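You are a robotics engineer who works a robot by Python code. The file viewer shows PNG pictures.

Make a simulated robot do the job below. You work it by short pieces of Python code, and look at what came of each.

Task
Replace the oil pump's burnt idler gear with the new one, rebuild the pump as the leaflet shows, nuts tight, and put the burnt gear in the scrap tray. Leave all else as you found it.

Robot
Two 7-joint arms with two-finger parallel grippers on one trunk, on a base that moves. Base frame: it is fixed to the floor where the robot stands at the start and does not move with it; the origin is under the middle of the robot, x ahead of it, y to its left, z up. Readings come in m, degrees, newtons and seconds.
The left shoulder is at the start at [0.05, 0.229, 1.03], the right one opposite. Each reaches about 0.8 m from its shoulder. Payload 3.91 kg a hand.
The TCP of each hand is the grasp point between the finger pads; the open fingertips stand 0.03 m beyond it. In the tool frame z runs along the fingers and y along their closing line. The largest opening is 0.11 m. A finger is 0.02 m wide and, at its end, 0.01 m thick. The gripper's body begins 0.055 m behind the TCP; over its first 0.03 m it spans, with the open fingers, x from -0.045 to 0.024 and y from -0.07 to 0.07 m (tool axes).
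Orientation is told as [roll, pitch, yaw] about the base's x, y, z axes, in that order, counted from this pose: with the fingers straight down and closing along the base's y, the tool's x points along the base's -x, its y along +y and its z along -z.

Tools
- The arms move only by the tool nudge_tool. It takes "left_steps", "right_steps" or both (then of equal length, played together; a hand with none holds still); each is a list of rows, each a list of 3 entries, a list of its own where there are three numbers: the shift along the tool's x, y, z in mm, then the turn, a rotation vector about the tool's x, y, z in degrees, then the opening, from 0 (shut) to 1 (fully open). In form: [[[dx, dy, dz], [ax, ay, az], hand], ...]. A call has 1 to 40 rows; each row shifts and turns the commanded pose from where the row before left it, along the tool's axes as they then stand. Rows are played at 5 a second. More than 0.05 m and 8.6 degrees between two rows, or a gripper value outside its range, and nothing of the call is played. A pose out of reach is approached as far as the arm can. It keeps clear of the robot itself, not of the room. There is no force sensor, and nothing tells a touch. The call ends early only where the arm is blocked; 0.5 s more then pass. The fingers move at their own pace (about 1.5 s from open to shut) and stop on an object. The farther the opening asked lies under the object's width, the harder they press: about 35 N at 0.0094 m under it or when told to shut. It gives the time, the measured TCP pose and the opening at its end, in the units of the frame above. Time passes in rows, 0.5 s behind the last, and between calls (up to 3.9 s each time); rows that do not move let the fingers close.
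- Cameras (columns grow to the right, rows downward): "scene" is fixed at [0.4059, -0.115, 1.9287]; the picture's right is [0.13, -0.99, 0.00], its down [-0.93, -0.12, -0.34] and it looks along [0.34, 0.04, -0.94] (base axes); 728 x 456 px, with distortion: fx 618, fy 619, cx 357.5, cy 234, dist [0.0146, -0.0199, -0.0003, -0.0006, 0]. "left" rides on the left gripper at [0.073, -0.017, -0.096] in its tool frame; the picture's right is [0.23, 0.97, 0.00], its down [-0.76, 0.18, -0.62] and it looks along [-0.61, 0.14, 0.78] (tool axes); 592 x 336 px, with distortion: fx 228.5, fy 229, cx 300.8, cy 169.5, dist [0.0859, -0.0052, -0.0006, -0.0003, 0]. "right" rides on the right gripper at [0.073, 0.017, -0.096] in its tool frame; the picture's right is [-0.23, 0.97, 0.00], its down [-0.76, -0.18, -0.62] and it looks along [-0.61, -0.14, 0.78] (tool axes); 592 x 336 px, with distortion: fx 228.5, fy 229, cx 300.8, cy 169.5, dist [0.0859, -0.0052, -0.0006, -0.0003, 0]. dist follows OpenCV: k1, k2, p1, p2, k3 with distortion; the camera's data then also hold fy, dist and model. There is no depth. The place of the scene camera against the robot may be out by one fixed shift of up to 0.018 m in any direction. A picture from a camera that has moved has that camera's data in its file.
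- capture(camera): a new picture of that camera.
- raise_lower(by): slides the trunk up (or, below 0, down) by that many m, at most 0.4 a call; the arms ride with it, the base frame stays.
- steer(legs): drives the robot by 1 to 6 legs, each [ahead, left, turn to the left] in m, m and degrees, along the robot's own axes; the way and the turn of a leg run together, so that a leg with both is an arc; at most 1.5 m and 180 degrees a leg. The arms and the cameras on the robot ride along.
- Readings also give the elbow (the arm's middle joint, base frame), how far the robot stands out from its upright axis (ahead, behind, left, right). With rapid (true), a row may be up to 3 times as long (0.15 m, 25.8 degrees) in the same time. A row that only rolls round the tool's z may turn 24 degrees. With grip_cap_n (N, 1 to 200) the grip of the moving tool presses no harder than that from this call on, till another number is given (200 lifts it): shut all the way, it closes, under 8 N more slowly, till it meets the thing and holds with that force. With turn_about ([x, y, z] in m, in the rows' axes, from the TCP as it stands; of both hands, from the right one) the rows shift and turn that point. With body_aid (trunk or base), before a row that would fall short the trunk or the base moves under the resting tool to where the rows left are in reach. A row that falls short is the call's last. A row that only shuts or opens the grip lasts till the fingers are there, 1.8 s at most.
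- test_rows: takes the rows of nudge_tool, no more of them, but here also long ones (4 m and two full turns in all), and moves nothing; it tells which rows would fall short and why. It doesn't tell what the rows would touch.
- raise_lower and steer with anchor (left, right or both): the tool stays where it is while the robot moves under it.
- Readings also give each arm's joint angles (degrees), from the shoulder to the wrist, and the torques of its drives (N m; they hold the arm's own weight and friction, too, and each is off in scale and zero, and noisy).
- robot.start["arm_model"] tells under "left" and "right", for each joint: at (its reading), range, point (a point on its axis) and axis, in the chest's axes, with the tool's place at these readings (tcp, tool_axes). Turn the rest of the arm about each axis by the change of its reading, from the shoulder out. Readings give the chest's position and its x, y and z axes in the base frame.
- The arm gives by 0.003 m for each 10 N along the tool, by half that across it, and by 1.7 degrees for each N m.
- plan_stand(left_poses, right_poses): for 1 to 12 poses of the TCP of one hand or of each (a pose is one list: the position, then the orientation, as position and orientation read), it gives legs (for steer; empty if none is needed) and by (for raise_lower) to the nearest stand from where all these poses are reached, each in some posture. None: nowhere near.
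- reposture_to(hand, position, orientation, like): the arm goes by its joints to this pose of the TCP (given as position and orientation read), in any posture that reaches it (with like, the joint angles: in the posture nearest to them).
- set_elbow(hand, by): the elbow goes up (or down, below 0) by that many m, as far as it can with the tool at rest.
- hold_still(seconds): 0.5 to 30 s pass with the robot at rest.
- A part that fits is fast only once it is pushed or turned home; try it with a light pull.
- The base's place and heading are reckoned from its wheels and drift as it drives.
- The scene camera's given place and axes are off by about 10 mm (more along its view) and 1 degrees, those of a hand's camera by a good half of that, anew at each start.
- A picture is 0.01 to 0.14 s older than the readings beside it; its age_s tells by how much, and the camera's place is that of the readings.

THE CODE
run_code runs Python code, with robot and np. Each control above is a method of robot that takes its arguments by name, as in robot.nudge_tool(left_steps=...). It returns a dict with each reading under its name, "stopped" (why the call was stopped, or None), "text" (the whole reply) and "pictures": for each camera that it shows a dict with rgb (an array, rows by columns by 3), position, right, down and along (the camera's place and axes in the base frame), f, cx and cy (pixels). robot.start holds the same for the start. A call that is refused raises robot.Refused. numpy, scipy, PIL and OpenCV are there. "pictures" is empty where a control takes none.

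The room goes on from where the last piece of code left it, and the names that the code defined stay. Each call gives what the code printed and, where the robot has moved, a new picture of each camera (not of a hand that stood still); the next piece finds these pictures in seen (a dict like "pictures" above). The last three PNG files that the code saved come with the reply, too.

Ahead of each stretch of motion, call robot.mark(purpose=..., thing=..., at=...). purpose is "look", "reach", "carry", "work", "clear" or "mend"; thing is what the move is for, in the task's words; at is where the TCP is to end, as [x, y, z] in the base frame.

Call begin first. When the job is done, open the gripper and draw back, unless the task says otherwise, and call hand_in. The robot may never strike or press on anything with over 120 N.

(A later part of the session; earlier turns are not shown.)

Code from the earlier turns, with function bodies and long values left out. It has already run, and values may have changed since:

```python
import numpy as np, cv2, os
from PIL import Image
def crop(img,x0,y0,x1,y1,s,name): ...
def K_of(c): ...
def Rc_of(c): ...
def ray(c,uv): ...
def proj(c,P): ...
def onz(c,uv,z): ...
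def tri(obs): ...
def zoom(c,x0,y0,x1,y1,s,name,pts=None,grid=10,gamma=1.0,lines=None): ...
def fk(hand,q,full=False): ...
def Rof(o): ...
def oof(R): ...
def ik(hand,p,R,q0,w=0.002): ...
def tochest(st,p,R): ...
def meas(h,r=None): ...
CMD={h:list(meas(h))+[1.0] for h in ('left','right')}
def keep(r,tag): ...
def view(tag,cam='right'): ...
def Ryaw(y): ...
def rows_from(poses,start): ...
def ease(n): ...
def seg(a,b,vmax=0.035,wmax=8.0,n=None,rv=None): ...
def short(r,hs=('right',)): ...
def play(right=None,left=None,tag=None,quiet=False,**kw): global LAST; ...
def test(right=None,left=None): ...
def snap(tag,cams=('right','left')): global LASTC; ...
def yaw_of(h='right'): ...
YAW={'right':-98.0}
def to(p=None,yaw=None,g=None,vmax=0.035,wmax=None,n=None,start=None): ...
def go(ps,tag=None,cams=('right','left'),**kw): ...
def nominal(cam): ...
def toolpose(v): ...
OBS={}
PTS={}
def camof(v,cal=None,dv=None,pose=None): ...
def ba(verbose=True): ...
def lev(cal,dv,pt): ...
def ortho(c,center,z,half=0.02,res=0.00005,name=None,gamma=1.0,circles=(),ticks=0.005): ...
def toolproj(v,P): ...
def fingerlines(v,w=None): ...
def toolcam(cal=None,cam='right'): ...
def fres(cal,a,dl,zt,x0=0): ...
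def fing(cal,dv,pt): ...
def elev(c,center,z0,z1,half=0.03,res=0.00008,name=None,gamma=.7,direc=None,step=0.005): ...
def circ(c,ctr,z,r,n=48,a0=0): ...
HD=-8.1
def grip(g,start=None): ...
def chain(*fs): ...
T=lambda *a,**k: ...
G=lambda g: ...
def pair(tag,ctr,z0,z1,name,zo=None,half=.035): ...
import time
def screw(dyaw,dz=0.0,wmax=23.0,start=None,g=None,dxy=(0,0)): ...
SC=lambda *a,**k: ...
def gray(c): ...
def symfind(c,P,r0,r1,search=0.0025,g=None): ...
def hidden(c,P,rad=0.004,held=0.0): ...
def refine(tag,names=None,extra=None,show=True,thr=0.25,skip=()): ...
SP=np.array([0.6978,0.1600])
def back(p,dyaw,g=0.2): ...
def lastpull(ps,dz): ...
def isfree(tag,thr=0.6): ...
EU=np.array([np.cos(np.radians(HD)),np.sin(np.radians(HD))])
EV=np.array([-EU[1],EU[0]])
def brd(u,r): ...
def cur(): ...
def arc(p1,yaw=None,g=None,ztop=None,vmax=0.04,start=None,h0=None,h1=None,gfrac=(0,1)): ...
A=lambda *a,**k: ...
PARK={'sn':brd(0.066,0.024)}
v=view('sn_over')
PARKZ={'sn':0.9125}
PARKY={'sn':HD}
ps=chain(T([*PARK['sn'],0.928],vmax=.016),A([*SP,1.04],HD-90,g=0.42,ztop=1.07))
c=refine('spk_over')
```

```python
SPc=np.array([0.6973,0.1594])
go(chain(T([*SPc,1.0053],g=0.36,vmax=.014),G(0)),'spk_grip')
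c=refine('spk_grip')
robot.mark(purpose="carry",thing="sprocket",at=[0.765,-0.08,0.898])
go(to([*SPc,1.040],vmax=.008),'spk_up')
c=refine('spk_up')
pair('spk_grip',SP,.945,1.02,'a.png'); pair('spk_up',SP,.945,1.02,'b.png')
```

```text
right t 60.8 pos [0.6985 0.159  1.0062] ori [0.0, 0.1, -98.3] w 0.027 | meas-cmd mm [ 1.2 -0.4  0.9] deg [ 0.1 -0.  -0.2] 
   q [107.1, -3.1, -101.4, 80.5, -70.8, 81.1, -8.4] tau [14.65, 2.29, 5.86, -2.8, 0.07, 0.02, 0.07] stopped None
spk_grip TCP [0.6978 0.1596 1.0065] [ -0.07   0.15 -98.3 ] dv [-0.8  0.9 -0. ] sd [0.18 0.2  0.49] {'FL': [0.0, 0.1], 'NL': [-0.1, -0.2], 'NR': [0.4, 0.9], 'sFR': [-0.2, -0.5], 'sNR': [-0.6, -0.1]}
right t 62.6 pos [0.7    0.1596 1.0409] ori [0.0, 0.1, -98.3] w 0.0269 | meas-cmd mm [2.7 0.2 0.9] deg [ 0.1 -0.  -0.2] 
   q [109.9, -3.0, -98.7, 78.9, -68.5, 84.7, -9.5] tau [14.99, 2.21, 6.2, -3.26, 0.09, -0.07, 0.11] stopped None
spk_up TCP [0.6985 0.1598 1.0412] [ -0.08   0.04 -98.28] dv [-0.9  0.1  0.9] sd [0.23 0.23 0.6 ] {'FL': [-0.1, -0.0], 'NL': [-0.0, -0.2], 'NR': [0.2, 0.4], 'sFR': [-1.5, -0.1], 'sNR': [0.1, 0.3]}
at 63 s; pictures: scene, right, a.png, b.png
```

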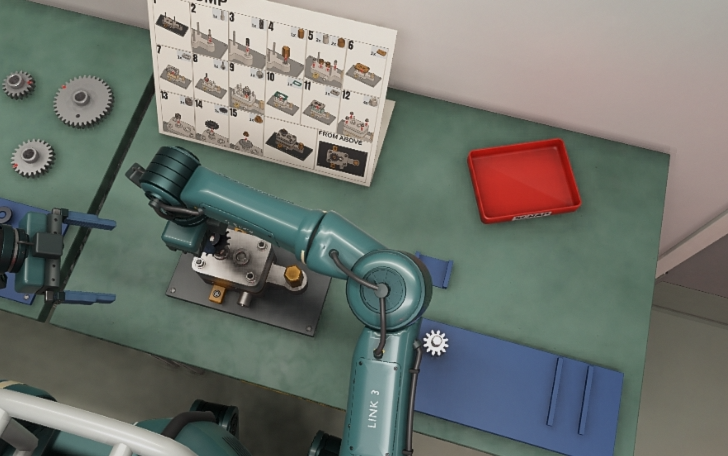

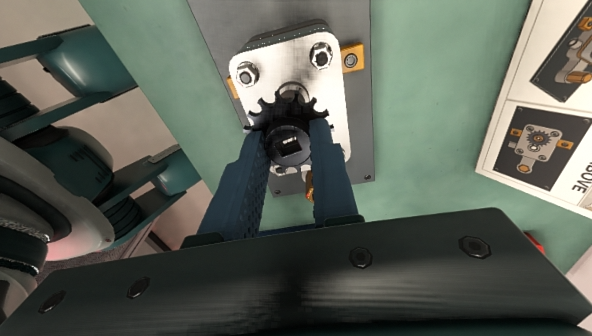

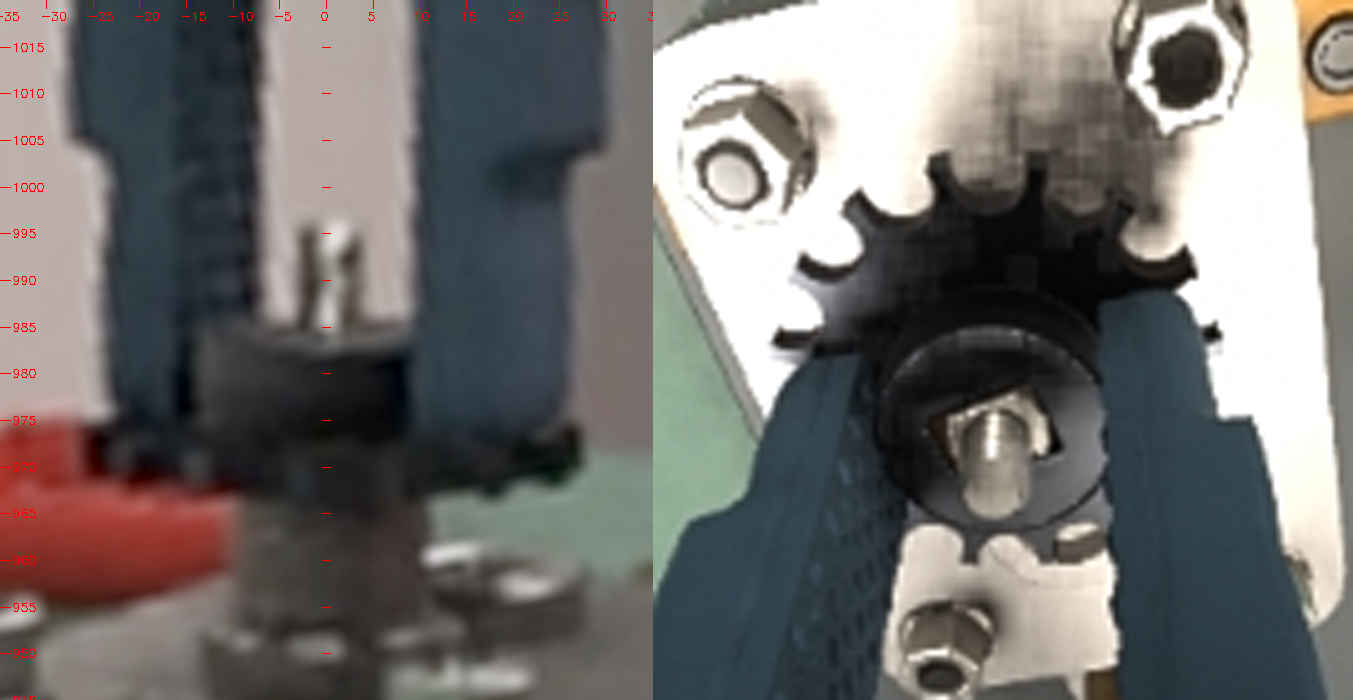

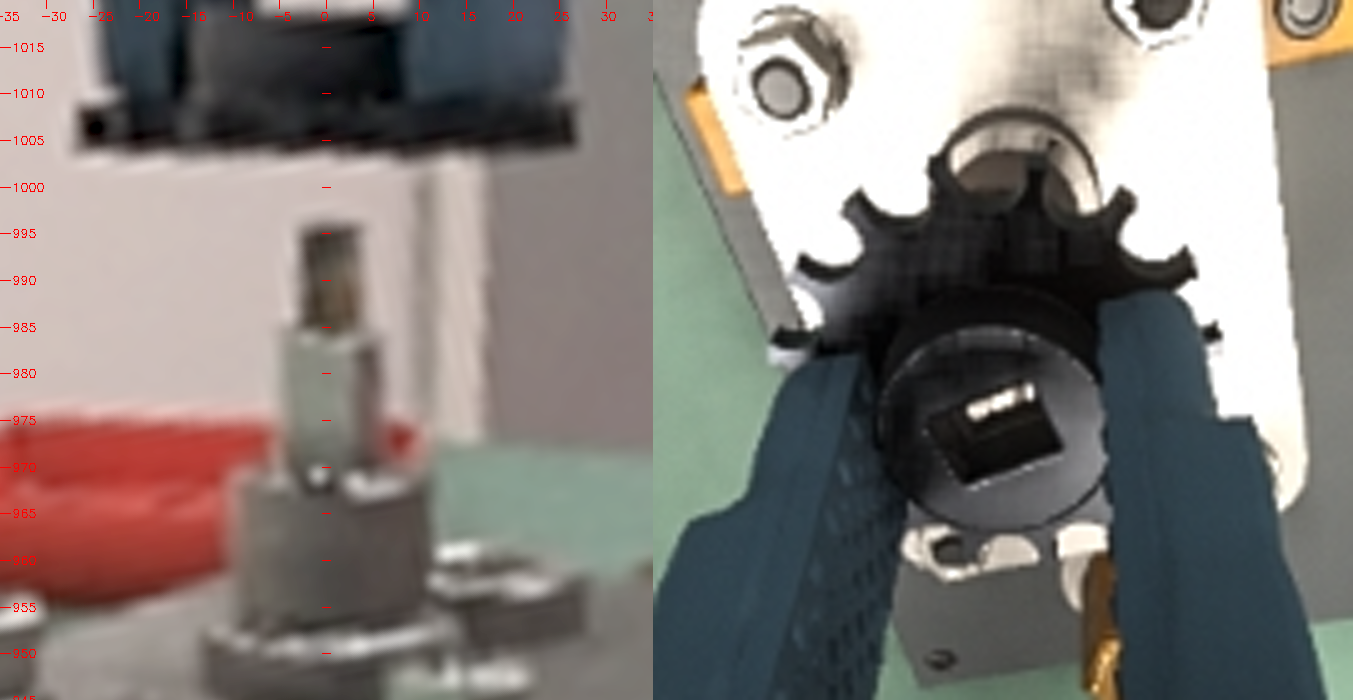

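```python
PARK['spk']=np.array([0.772,-0.078]); PARKZ['spk']=0.8972; PARKY['spk']=HD-90
ps=chain(A([*PARK['spk'],0.908],HD-90,ztop=1.06),T([*PARK['spk'],PARKZ['spk']],vmax=.006))
go(ps,'spk_dn0',cams=('right',))
go(grip(0.38),'spk_down',cams=('right',))
robot.mark(purpose="reach",thing="spacer",at=[*SP,0.989])
ps=chain(T([*PARK['spk'],0.915],vmax=.018),A([*SPc,1.035],HD-90,g=0.32,ztop=1.07))
go(ps,'spc_over')
c=refine('spc_over')
ortho(c,SP,.97,.02,.00005,'b.png',gamma=.9)
Image.fromarray(np.hstack([cv2.resize(view(t)['rgb'][70:200,220:360],None,fx=5,fy=5,interpolation=cv2.INTER_CUBIC) for t in ('spk_dn0','spk_down')])).save('a.png')
```

```text
right t 65.7 pos [ 0.7717 -0.078   0.8988] ori [0.0, 0.1, -98.3] w 0.0269 | meas-cmd mm [-0.3  0.   1.6] deg [ 0.1 -0.  -0.2] 
   q [96.1, 27.0, -110.1, 83.7, -82.3, 73.4, -34.2] tau [16.84, -0.06, 6.39, -1.88, 0.05, -0.03, 0.05] stopped None
right t 66.2 pos [ 0.7718 -0.0779  0.8987] ori [0.0, 0.1, -98.3] w 0.042 | meas-cmd mm [-0.2  0.1  1.5] deg [ 0.1 -0.  -0.2] 
   q [96.1, 26.9, -110.1, 83.7, -82.3, 73.4, -34.2] tau [17.0, 0.3, 6.03, -1.14, 0.08, -0.01, 0.07] stopped None
right t 69.2 pos [0.6992 0.159  1.0366] ori [0.1, -0.2, -98.4] w 0.0359 | meas-cmd mm [ 1.9 -0.4  1.6] deg [-0.2 -0.1 -0.3] 
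   q [110.1, -3.3, -99.4, 79.1, -68.3, 84.1, -9.2] tau [14.75, 2.67, 5.86, -2.81, 0.05, -0.07, 0.11] stopped None
spc_over TCP [0.6981 0.1601 1.0371] [  0.11  -0.14 -98.42] dv [-0.9  0.4  0.6] sd [0.21 0.24 0.56] {'FL': [-0.2, 0.0], 'NL': [-0.1, -0.3], 'NR': [0.2, 0.3], 'idl': [0.2, 0.3], 'sNR': [-0.5, -0.6]}
at 69 s; pictures: scene, right, b.png, a.png
```

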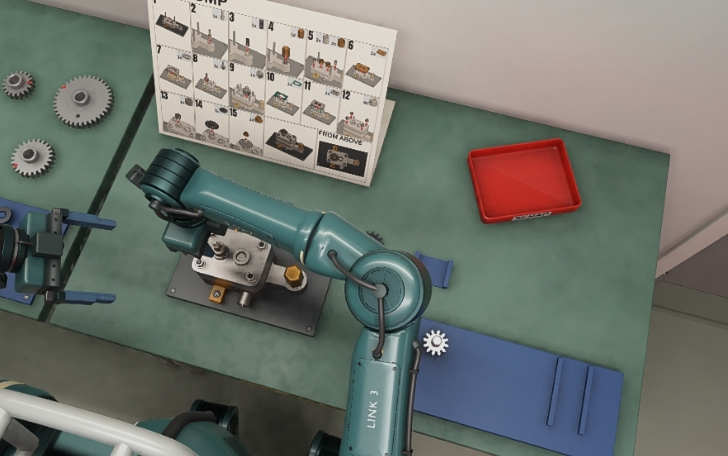

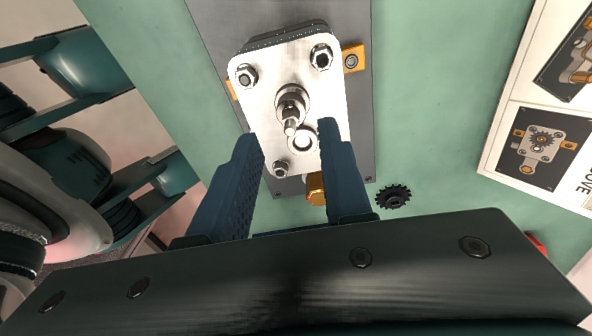

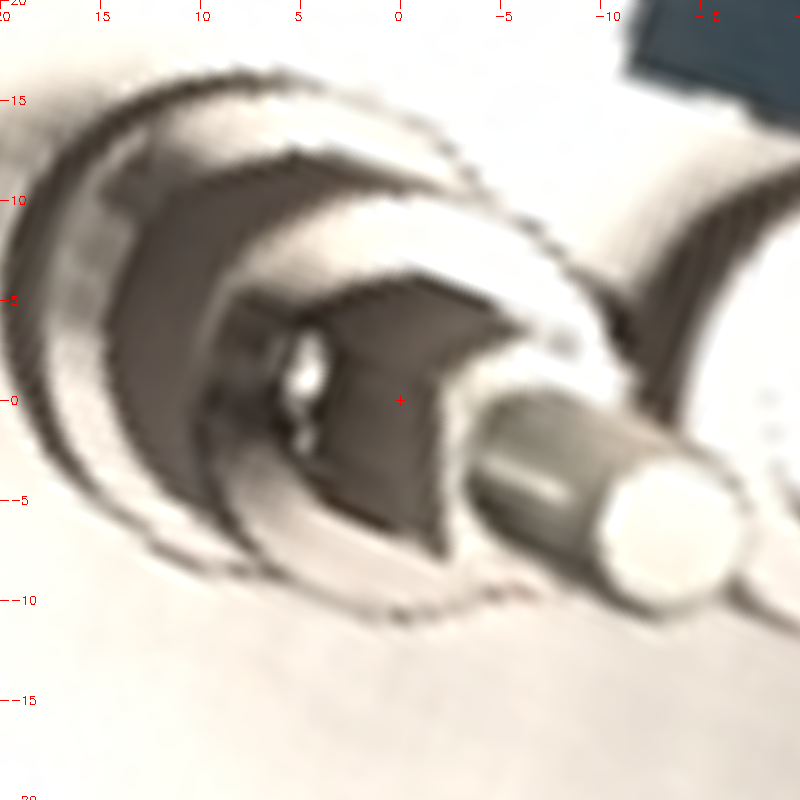

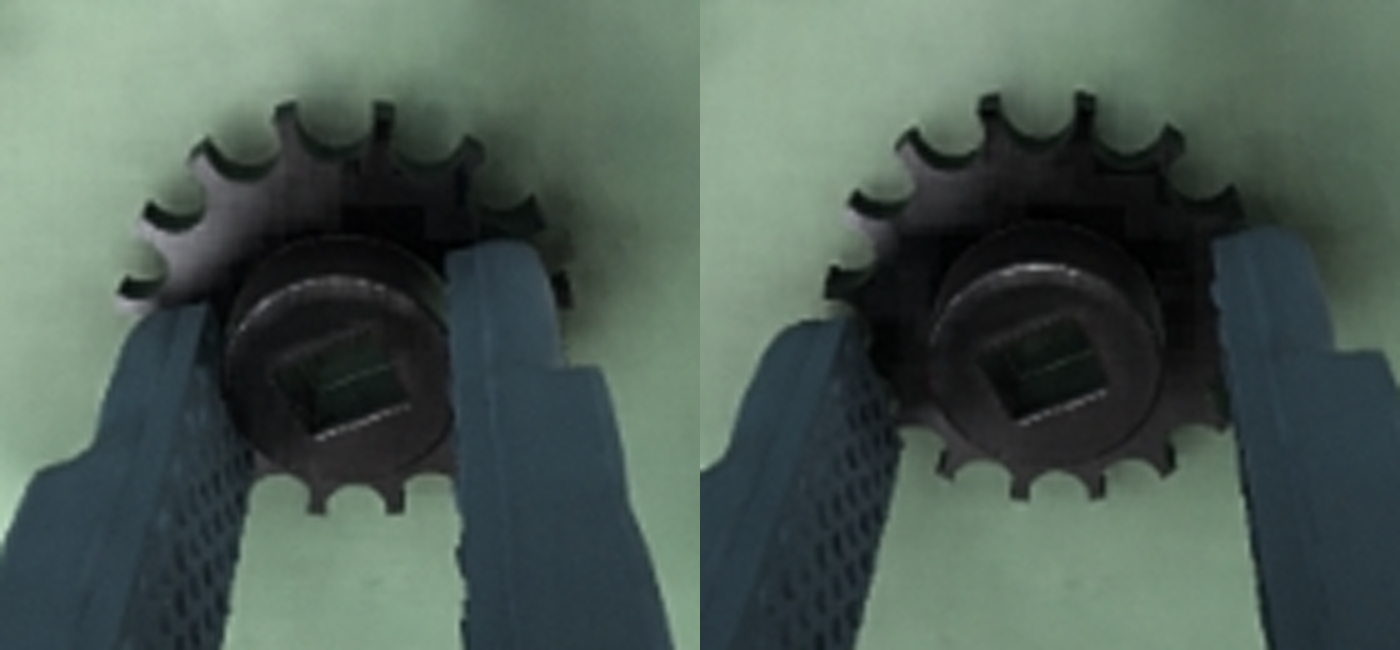

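```python
for t,nm in (('sn_over','a.png'),('spk_down','b.png')):
    v=view(t); zoom(v,0,0,592,260,2.5,nm,pts=proj(camof(v),list(PTS.values())),grid=20)
v=view('sn_over'); c=camof(v)
Q,s=symfind(c,PTS['sNR'],.002,.006,search=.006); print(Q-PTS['sNR'],s,proj(c,Q))
zoom(v,440,60,520,125,10,'c.png',pts=proj(c,list(PTS.values())))
```

```text
[-0.0006 -0.0028  0.    ] 0.48368895053863525 [[486.156   97.5605]]
at 69 s; pictures: a.png, b.png, c.png
```

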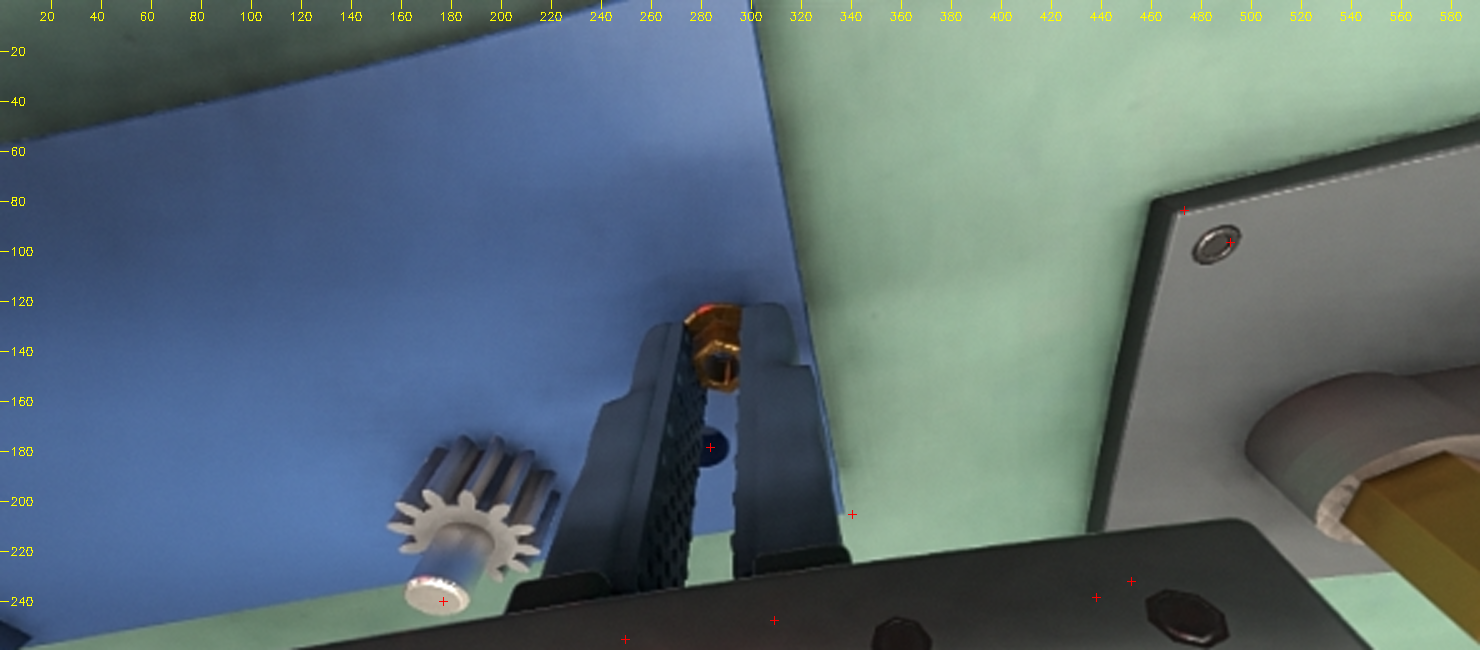

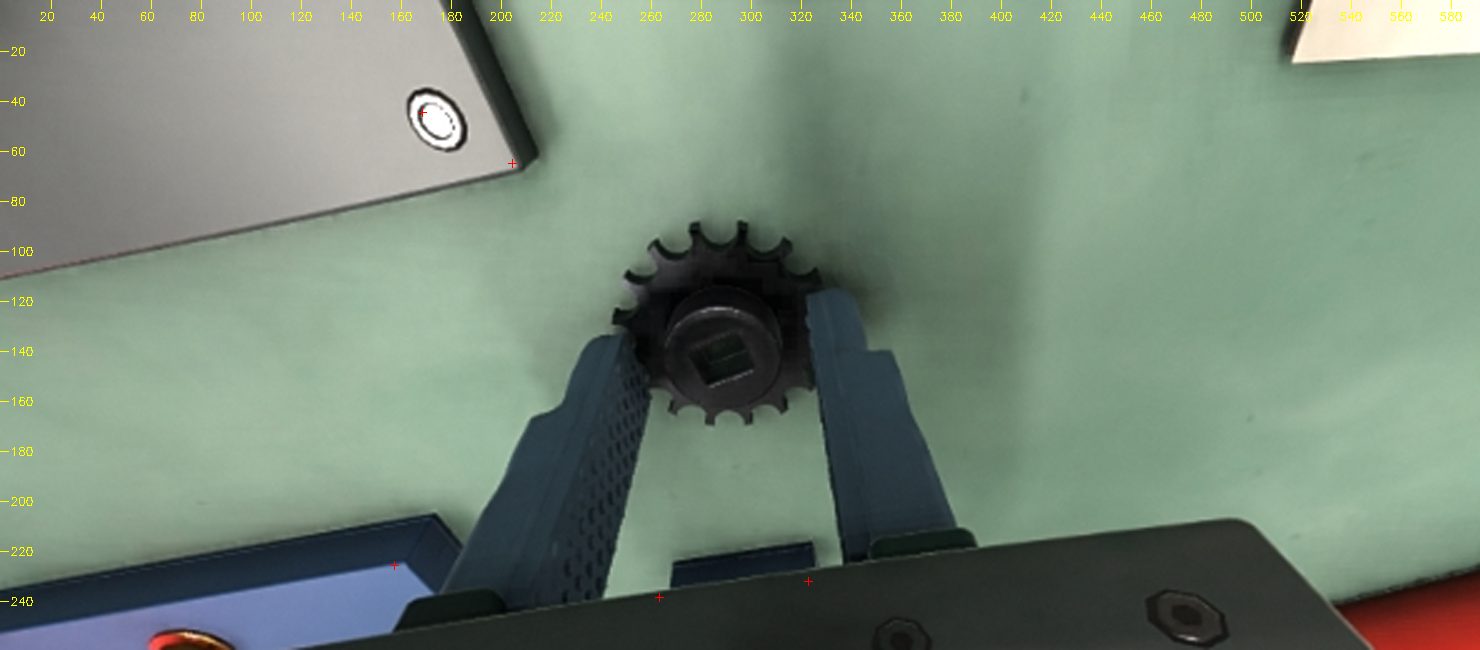

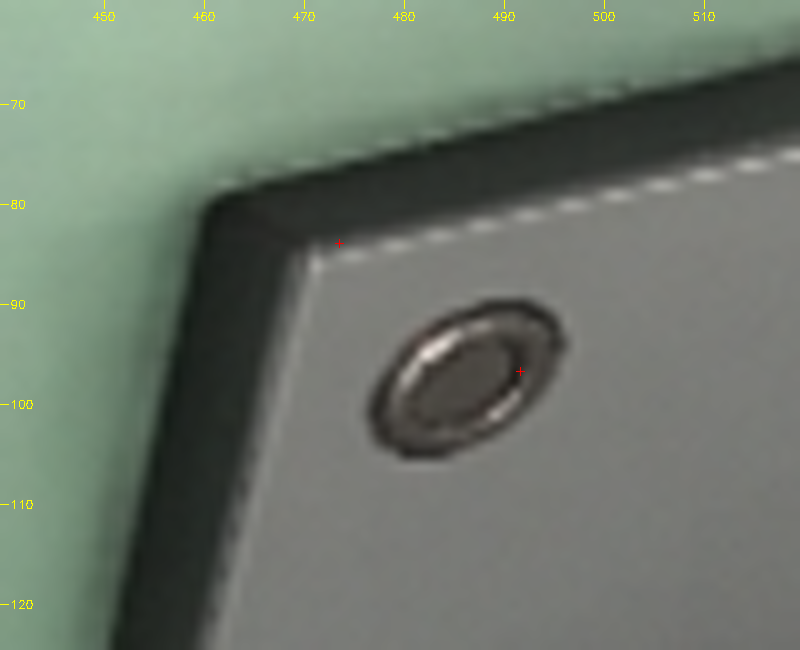

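```python
OBS[('sn_over','right')]={'sNR':(486.2,97.5),'cNR':(469.3,84.3),'bFL':(337.2,205),'gtop':(174.3,238.3),'hole':(282.8,178)}
OBS[('spk_down','right')]={'sFR':(174,47.4),'cFR':(208.3,67.4),'bFL':(160.6,224.2)}
for t in ('sn_60','sn_300','spk_over','spk_grip','spc_over','sn_grip'):
    OBS[(t,'right')]={n:tuple(u) for n,u in view(t)['obs'].items()}
old={k:v.copy() for k,v in PTS.items()}
t0=time.time(); ba(); print(time.time()-t0)
c=camof(view('spk_down'))
for uv,n in (((214.6,61.8),'cFR'),((174.2,205),'bFL')):
    d=ray(c,uv)[0]; t=((PTS[n]-c['position'])[:2]@d[:2])/(d[:2]@d[:2]); print('bench',c['position']+t*d)
c=camof(view('sn_over'))
for uv,n in (((460,79.7),'cNR'),):
    d=ray(c,uv)[0]; t=((PTS[n]-c['position'])[:2]@d[:2])/(d[:2]@d[:2]); print('bench',c['position']+t*d)
```

```text
cost 75.88561346183195 233
right [-5.5  5.6  7.3] [ 0.31  0.23 -0.32] sd [0.2 0.2 0.2]
left [4.7 0.1 2.3] [0.13 0.4  0.13] sd [1.2 1.1 1.3]
scene [  6.9   1.4 -20.3] [ 0.14 -0.62 -0.36] sd [3.  3.  2.1]
('in2', 'right') [ 0.9  0.  -0.7] [ 0.03  0.01 -0.04]
('in1', 'right') [ 0.1 -0.2  0. ] [-0.04 -0.03  0.08]
('stand', 'right') [-0.2  0.4 -0.1] [-0.07 -0.01 -0.1 ]
('stand', 'left') [ 0.4 -0.2  0. ] [ 0.01 -0.04  0.  ]
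('in1', 'left') [ 0.1  0.4 -0.5] [0.04 0.01 0.01]
('in3', 'right') [ 0.3 -0.7 -0.6] [-0.03  0.01  0.03]
('sn_over', 'right') [0.1 0.6 0.1] [-0.    0.05  0.12]
('spk_down', 'right') [0.4 0.5 0.6] [-0.01  0.03  0.02]
('sn_60', 'right') [ 0.  -0.6  0. ] [-0.22 -0.02  0.02]
('sn_300', 'right') [-0.7 -0.9  0.3] [ 0.12  0.   -0.08]
('spk_over', 'right') [-0.   0.7  0.8] [-0.11  0.02  0.04]
('spk_grip', 'right') [-0.2  0.7 -0.3] [ 0.15  0.07 -0.05]
('spc_over', 'right') [-0.5  0.1 -0.1] [ 0.09  0.01 -0.05]
('sn_grip', 'right') [-0.7 -0.8  0.4] [-0.01  0.    0.01]
FL [0.7297 0.1812 0.9561] [0.3 0.3 0.5]
FR [0.7174 0.0946 0.9562] [0.3 0.3 0.5]
NL [0.6746 0.1891 0.9563] [0.3 0.3 0.5]
NR [0.6623 0.1025 0.956 ] [0.3 0.3 0.5]
U1f [ 0.7579 -0.2266  0.8744] [1.  1.1 2.3]
U1n [ 0.7096 -0.2202  0.8717] [0.9 1.  2.2]
U2f [ 0.7671 -0.1605  0.8748] [1.1 0.9 2.6]
U2n [ 0.7186 -0.1535  0.8731] [0.9 0.9 2.5]
bFL [ 0.6609 -0.1046  0.8782] [0.5 0.5 0.7]
bFR [ 0.6022 -0.5174  0.8785] [1.1 2.  1.9]
bNL [ 0.5135 -0.0834  0.8785] [0.6 0.7 0.9]
cFL [0.7897 0.2388 0.8694] [0.5 0.5 0.7]
cFR [ 0.7517 -0.0269  0.8693] [0.4 0.4 0.7]
cNL [0.6334 0.2612 0.8693] [0.5 0.5 0.7]
cNR [ 0.5954 -0.0045  0.8693] [0.4 0.4 0.6]
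cap [0.6811 0.0385 0.9368] [0.4 0.4 0.8]
gtop [ 0.606  -0.2068  0.9221] [0.6 0.8 0.8]
hole [ 0.6161 -0.1375  0.8793] [0.5 0.6 0.7]
idl [0.6935 0.1241 0.9508] [0.3 0.3 0.5]
lug [0.6427 0.1687 0.8862] [0.5 0.5 1.1]
sFL [0.7777 0.2295 0.8705] [0.4 0.5 0.6]
sFR [ 0.7431 -0.0149  0.8706] [0.4 0.4 0.6]
sNL [0.642  0.2491 0.8705] [0.4 0.4 0.6]
sNR [0.6075 0.0047 0.8704] [0.4 0.4 0.6]
spr [0.6986 0.1596 0.9962] [0.3 0.3 0.6]
('in2', 'right') {}
('in1', 'right') {}
('stand', 'right') {}
('stand', 'left') {}
('in1', 'left') {'NL': [1.2, 0.8], 'sNL': [-0.6, -0.5], 'bFL': [-0.8, 0.1]}
('start', 'scene') {}
('in3', 'right') {}
('sn_over', 'right') {'bFL': [0.5, -0.7], 'hole': [-0.9, 0.4]}
('spk_down', 'right') {}
('sn_60', 'right') {}
('sn_300', 'right') {}
('spk_over', 'right') {}
('spk_grip', 'right') {}
('spc_over', 'right') {}
('sn_grip', 'right') {}
9.467386960983276
bench [ 0.7517 -0.0269  0.859 ]
bench [ 0.6614 -0.1054  0.8591]
bench [ 0.5956 -0.0047  0.8594]
at 69 s; pictures: none, as the robot has not moved
```

```python
ZB=0.8785; ZT=0.859; SP=PTS['spr'][:2].copy()
go(chain(T([*SPc,0.9875],g=0.30,vmax=.016),G(0)),'spc_grip')
c=refine('spc_grip')
PARK['spc']=brd(0.062,0.066); PARKZ['spc']=0.9125; PARKY['spc']=HD-90
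robot.mark(purpose="carry",thing="spacer",at=[*PARK['spc'],0.913])
go(to([*SPc,1.037],vmax=.012),'spc_up')
c=refine('spc_up')
pair('spc_grip',SP,.945,1.02,'a.png'); pair('spc_up',SP,.945,1.02,'b.png')
```

```text
right t 71.1 pos [0.6978 0.1594 0.9878] ori [0.1, -0.2, -98.5] w 0.0202 | meas-cmd mm [0.5 0.  0.3] deg [-0.2 -0.1 -0.4] 
   q [105.9, -3.5, -102.8, 81.0, -72.0, 79.5, -7.7] tau [14.71, 1.16, 5.52, -1.75, 0.26, 0.06, 0.1] stopped None
spc_grip TCP [0.6981 0.1597 0.9884] [  0.09  -0.16 -98.42] dv [ 0.1 -0.  -0.2] sd [0.16 0.18 0.39] {'FL': [-0.1, 0.0], 'NL': [-0.0, -0.2], 'NR': [0.2, 0.4], 'sFR': [-0.6, -0.1], 'sNR': [0.4, -0.0]}
right t 72.8 pos [0.6984 0.1591 1.0398] ori [0.0, -0.2, -98.4] w 0.0202 | meas-cmd mm [ 1.1 -0.3  2.8] deg [-0.2  0.  -0.3] 
   q [110.5, -3.2, -99.7, 79.1, -67.8, 83.9, -9.3] tau [15.0, 3.13, 5.85, -3.92, 0.1, 0.02, 0.09] stopped None
spc_up TCP [0.6981 0.16   1.0389] [  0.    -0.15 -98.49] dv [-0.6  0.2 -0.1] sd [0.23 0.22 0.51] {'FL': [-0.0, -0.2], 'NL': [0.1, 0.1], 'NR': [0.2, 0.1], 'sFR': [-1.1, 0.1], 'sNR': [-0.5, -0.1]}
at 73 s; pictures: scene, right, a.png, b.png
```

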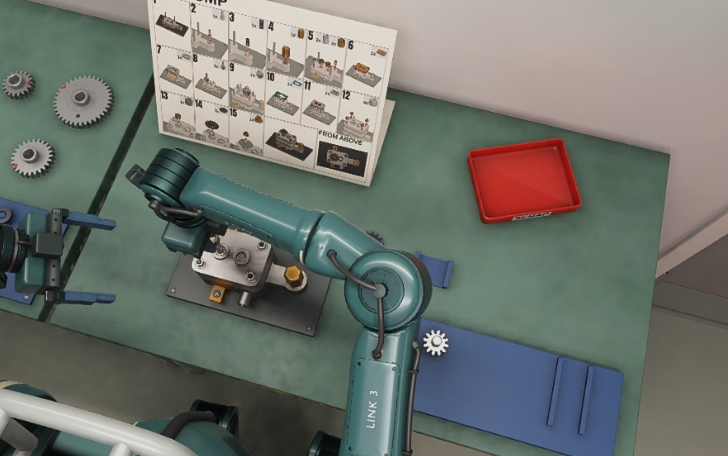

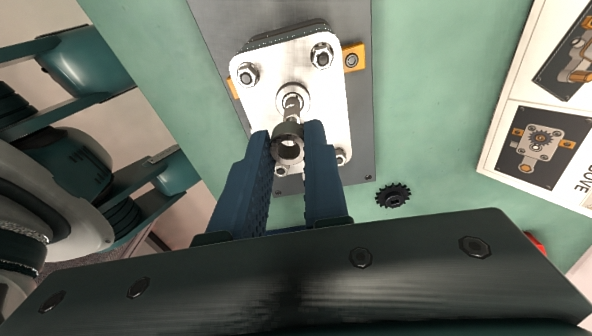

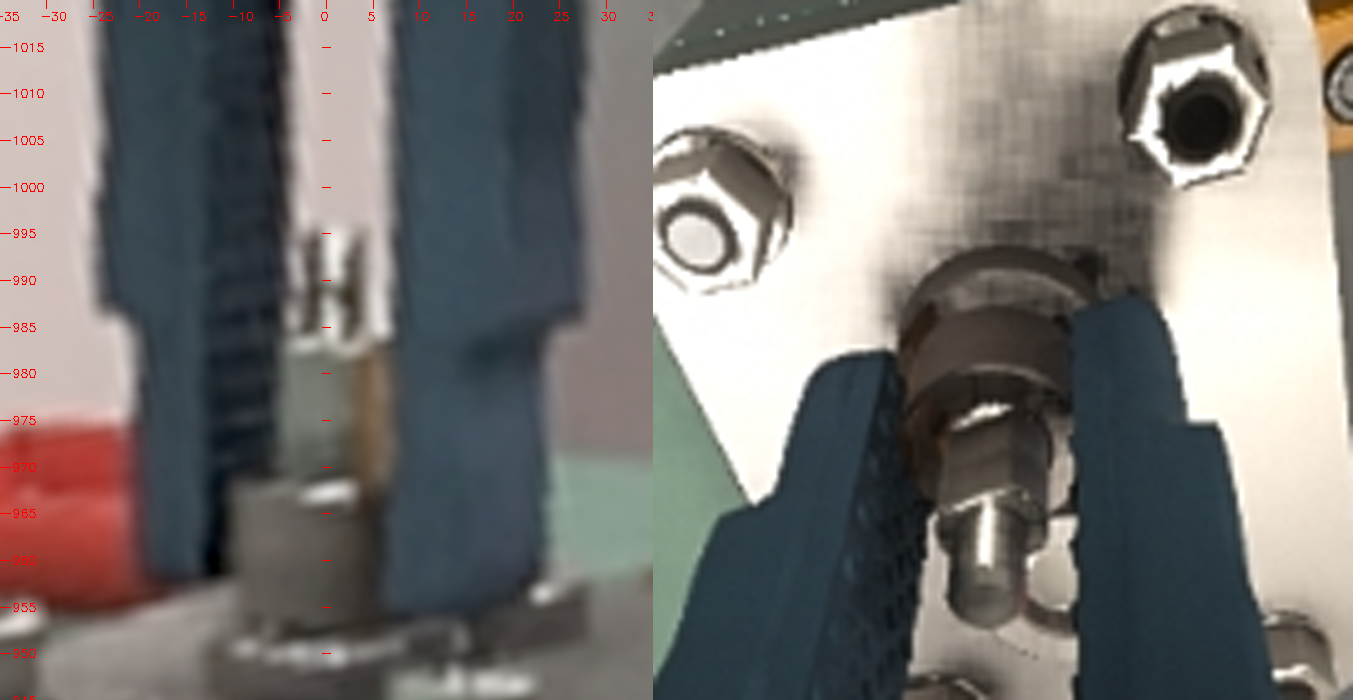

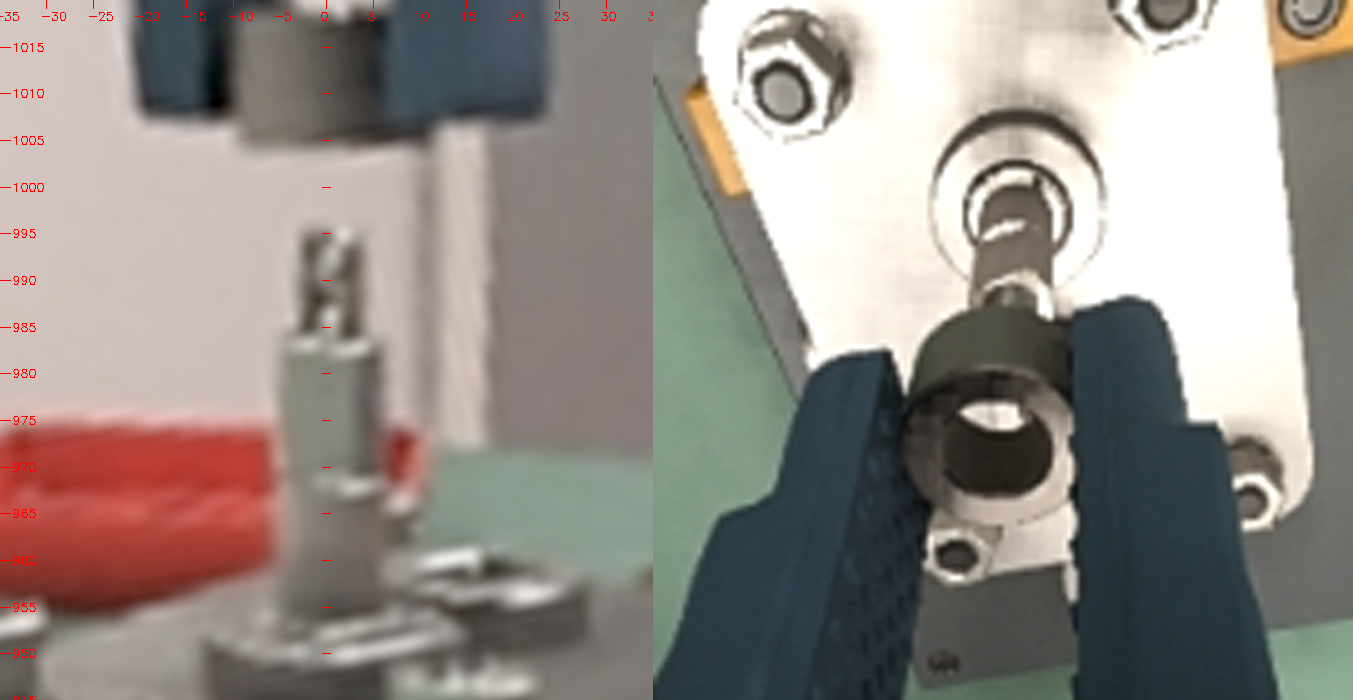

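```python
PARKZ['spc']=0.9112
ps=chain(A([*PARK['spc'],0.922],HD-90,ztop=1.055),T([*PARK['spc'],PARKZ['spc']],vmax=.006))
go(ps,'spc_dn0',cams=('right',))
go(grip(0.30),'spc_down',cams=('right',))
OFF=np.array([-0.0006,0.0002])
def NP(n): return PTS[n][:2]+OFF
ZN=0.9785
robot.mark(purpose="reach",thing="cover nut",at=[*NP('FL'),ZN])
ps=chain(T([*PARK['spc'],0.935],vmax=.018),A([*NP('FL'),1.0],HD-240,g=0.19,ztop=1.085))
print(len(ps)); print(np.array([np.r_[x[0],x[3]] for x in ps])[-9:])
test(right=[x[:3] for x in ps])
Image.fromarray(np.hstack([cv2.resize(view(t)['rgb'][70:200,220:360],None,fx=5,fy=5,interpolation=cv2.INTER_CUBIC) for t in ('spc_dn0','spc_down')])).save('a.png')
```

```text
right t 76.2 pos [ 0.5665 -0.1562  0.914 ] ori [0.1, -0.3, -98.4] w 0.0202 | meas-cmd mm [0.9 1.3 2.8] deg [-0.3 -0.1 -0.3] 
   q [104.7, 63.1, -116.7, 134.1, -94.9, 75.8, -18.6] tau [9.08, -1.73, 5.14, 0.56, 0.09, -0.04, 0.1] stopped None
right t 76.8 pos [ 0.5665 -0.1561  0.9141] ori [0.1, -0.3, -98.4] w 0.0334 | meas-cmd mm [0.9 1.4 2.9] deg [-0.3 -0.1 -0.3] 
   q [104.6, 63.1, -116.7, 134.1, -94.9, 75.8, -18.6] tau [9.27, -1.29, 5.1, 0.29, 0.1, -0.01, 0.08] stopped None
22
[[   0.6617    0.0417    1.0779 -189.7113]
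 [   0.6738    0.0668    1.0769 -198.0169]
 [   0.6859    0.0919    1.0746 -206.3226]
 [   0.6979    0.1167    1.0705 -214.6282]
 [   0.7096    0.141     1.0633 -222.9339]
 [   0.7203    0.1632    1.0505 -231.2395]
 [   0.7273    0.1778    1.0283 -239.5452]
 [   0.729     0.1812    1.0092 -245.3591]
 [   0.7291    0.1814    1.     -248.1   ]]
every row is in reach
at 77 s; pictures: scene, right, a.png
```

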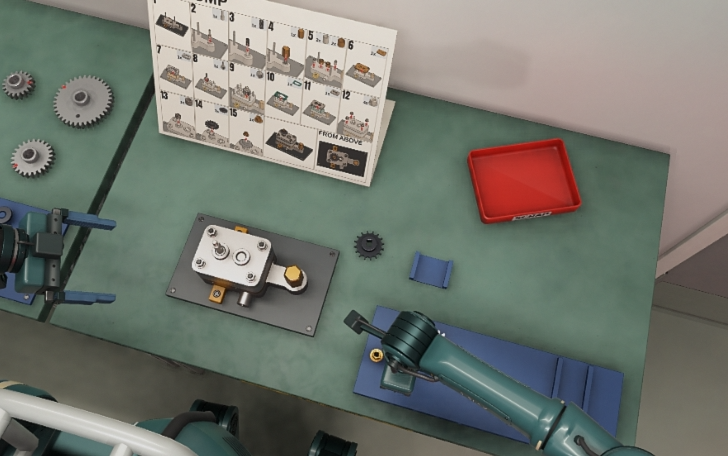

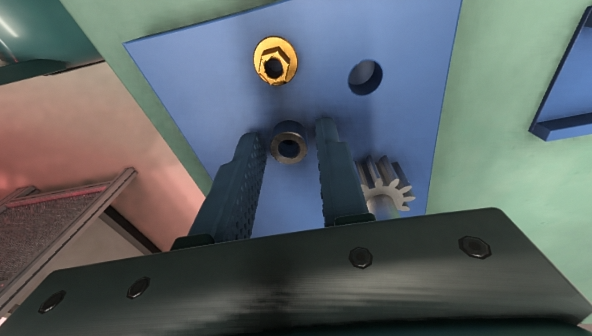

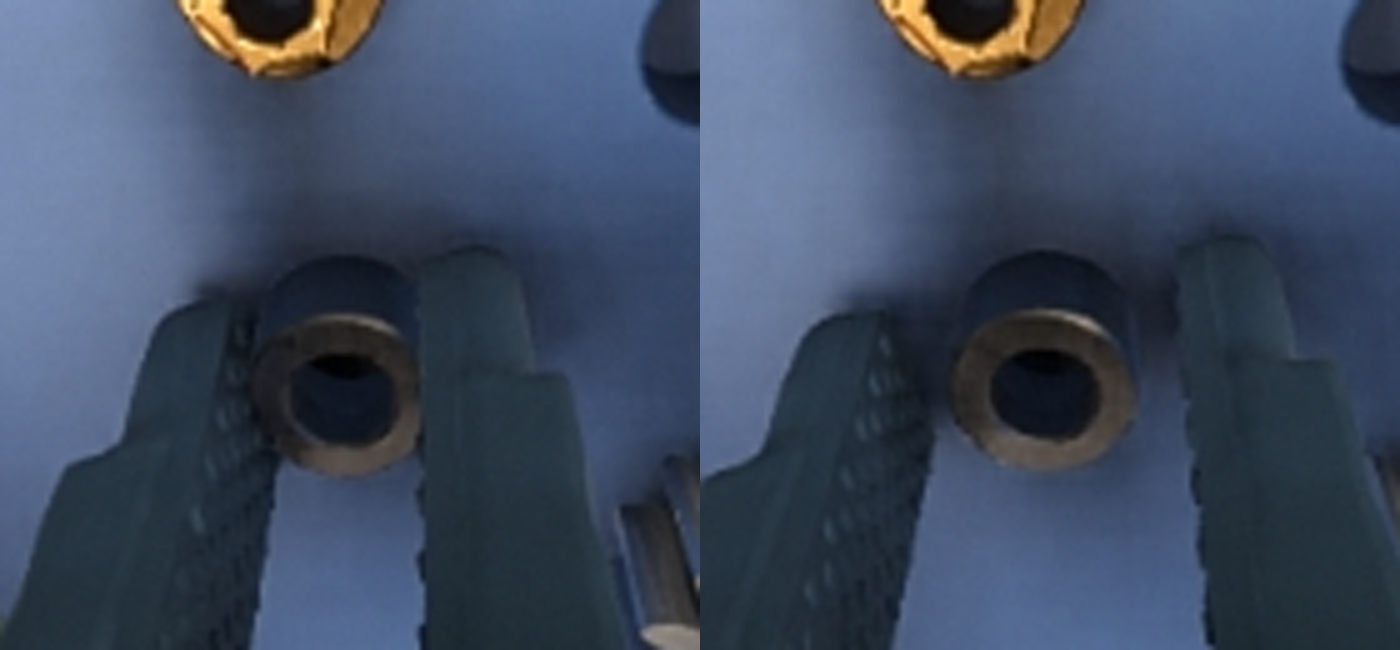

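```python
go(ps,'FL_over')
c=refine('FL_over')
pair('FL_over',PTS['FL'],.935,1.0,'a.png')
```

```text
right t 81.8 pos [0.7305 0.1816 1.0011] ori [0.0, 0.1, 111.9] w 0.0212 | meas-cmd mm [1.4 0.2 1.1] deg [-0.1 -0.  -0. ] 
   q [114.3, -12.9, -115.5, 67.3, -54.8, 73.6, 130.4] tau [14.88, 3.85, 4.63, -4.93, 0.05, 0.03, 0.03] stopped None
FL_over TCP [0.7299 0.1803 1.0014] [  0.    -0.01 111.88] dv [-0.6 -1.4  0.4] sd [0.18 0.19 0.4 ] {'FL': [0.2, -0.3], 'NL': [-0.0, 0.2], 'idl': [0.0, -0.3], 'sFL': [0.2, 0.4], 'sNL': [-0.6, 0.4]}
at 82 s; pictures: scene, right, a.png
```

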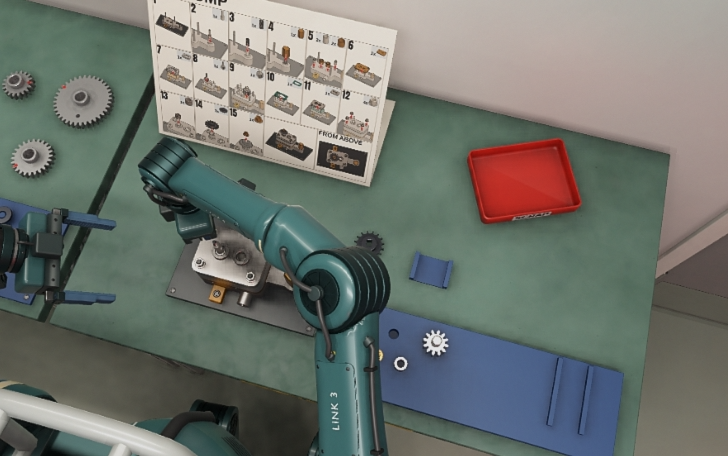

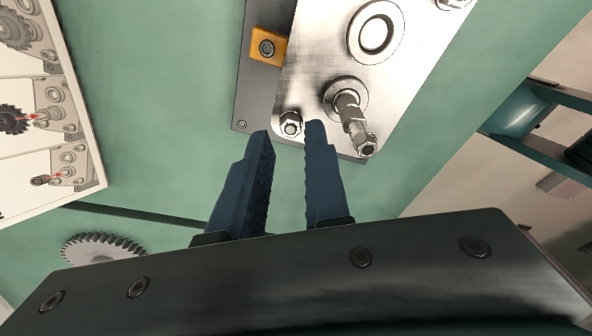

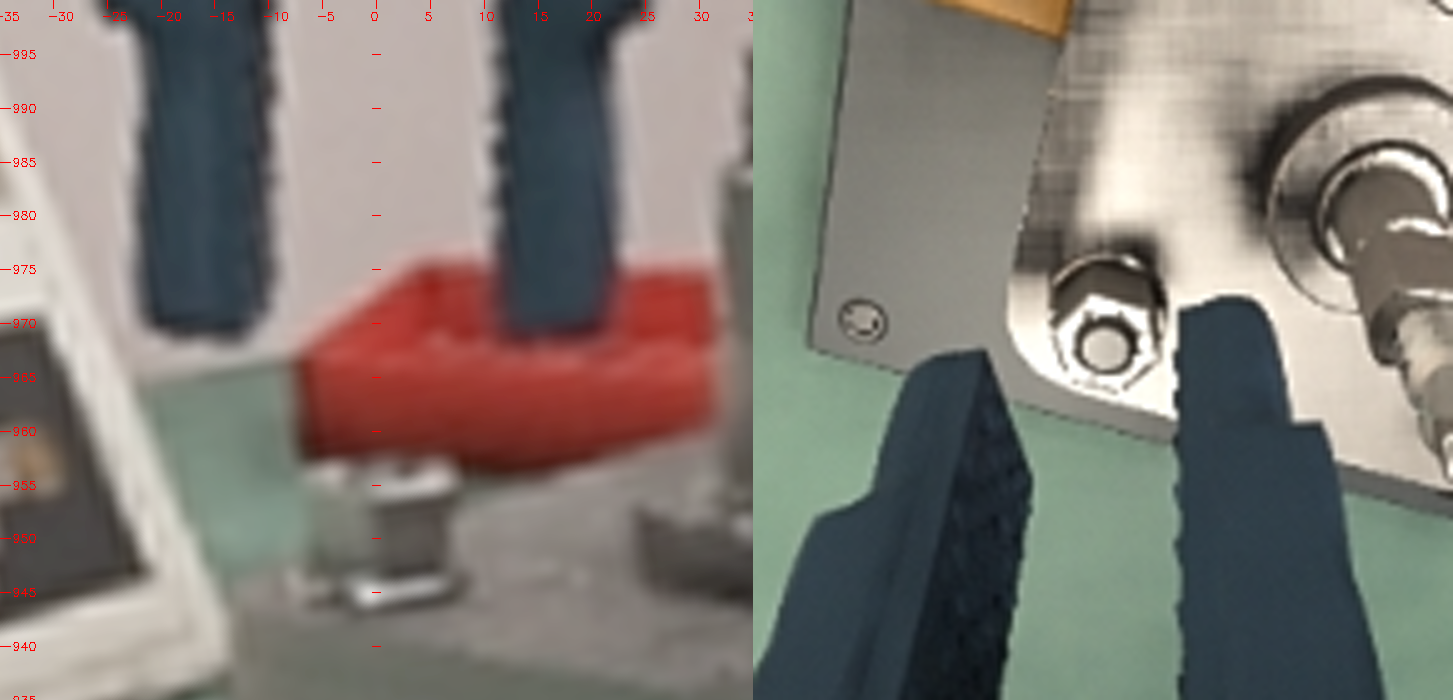

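```python
ZN=0.9775; GO=0.18
xy=NP('FL')+[0,0.0005]
go(chain(T([*xy,ZN],g=GO,vmax=.012),G(0)),'FL_g')
c=refine('FL_g')
robot.mark(purpose="work",thing="cover nut",at=[*xy,ZN+.005])
go(screw(300,0.0011),'FL_300'); c=refine('FL_300',skip=('FL',))
pair('FL_g',PTS['FL'],.935,1.0,'a.png'); pair('FL_300',PTS['FL'],.935,1.0,'b.png')
```

```text
right t 83.6 pos [0.73   0.1825 0.9786] ori [0.0, 0.1, 111.9] w 0.0121 | meas-cmd mm [0.9 0.6 1.1] deg [-0.1 -0.  -0. ] 
   q [112.4, -13.3, -116.9, 67.9, -56.1, 71.3, 131.1] tau [16.07, 3.96, 5.42, -3.48, 0.4, 0.3, 0.08] stopped None
FL_g TCP [0.7296 0.1808 0.979 ] [  0.02   0.15 111.93] dv [-0.1 -1.5  0.1] sd [0.2  0.15 0.38] {'NL': [-1.7, -0.3], 'idl': [0.1, -0.0], 'sFL': [-0.1, 0.0], 'sNL': [0.6, 1.0]}
right t 87.1 pos [0.7306 0.1837 0.9819] ori [0.0, -0.2, 52.0] w 0.0121 | meas-cmd mm [1.5 1.8 3.3] deg [ 0.2 -0.1  0.1] 
   q [97.8, -8.7, -96.5, 68.2, -79.9, 85.5, -163.1] tau [16.24, 1.2, 6.3, -0.12, 0.52, 0.34, 0.05] stopped None
FL_300 TCP [0.7293 0.181  0.9805] [ 0.05 -0.29 52.03] dv [-0.7 -1.9 -0.7] sd [0.15 0.46 0.94] {'NL': [-0.0, -0.2], 'sNL': [0.0, 0.2]}
at 87 s; pictures: scene, right, a.png, b.png
```

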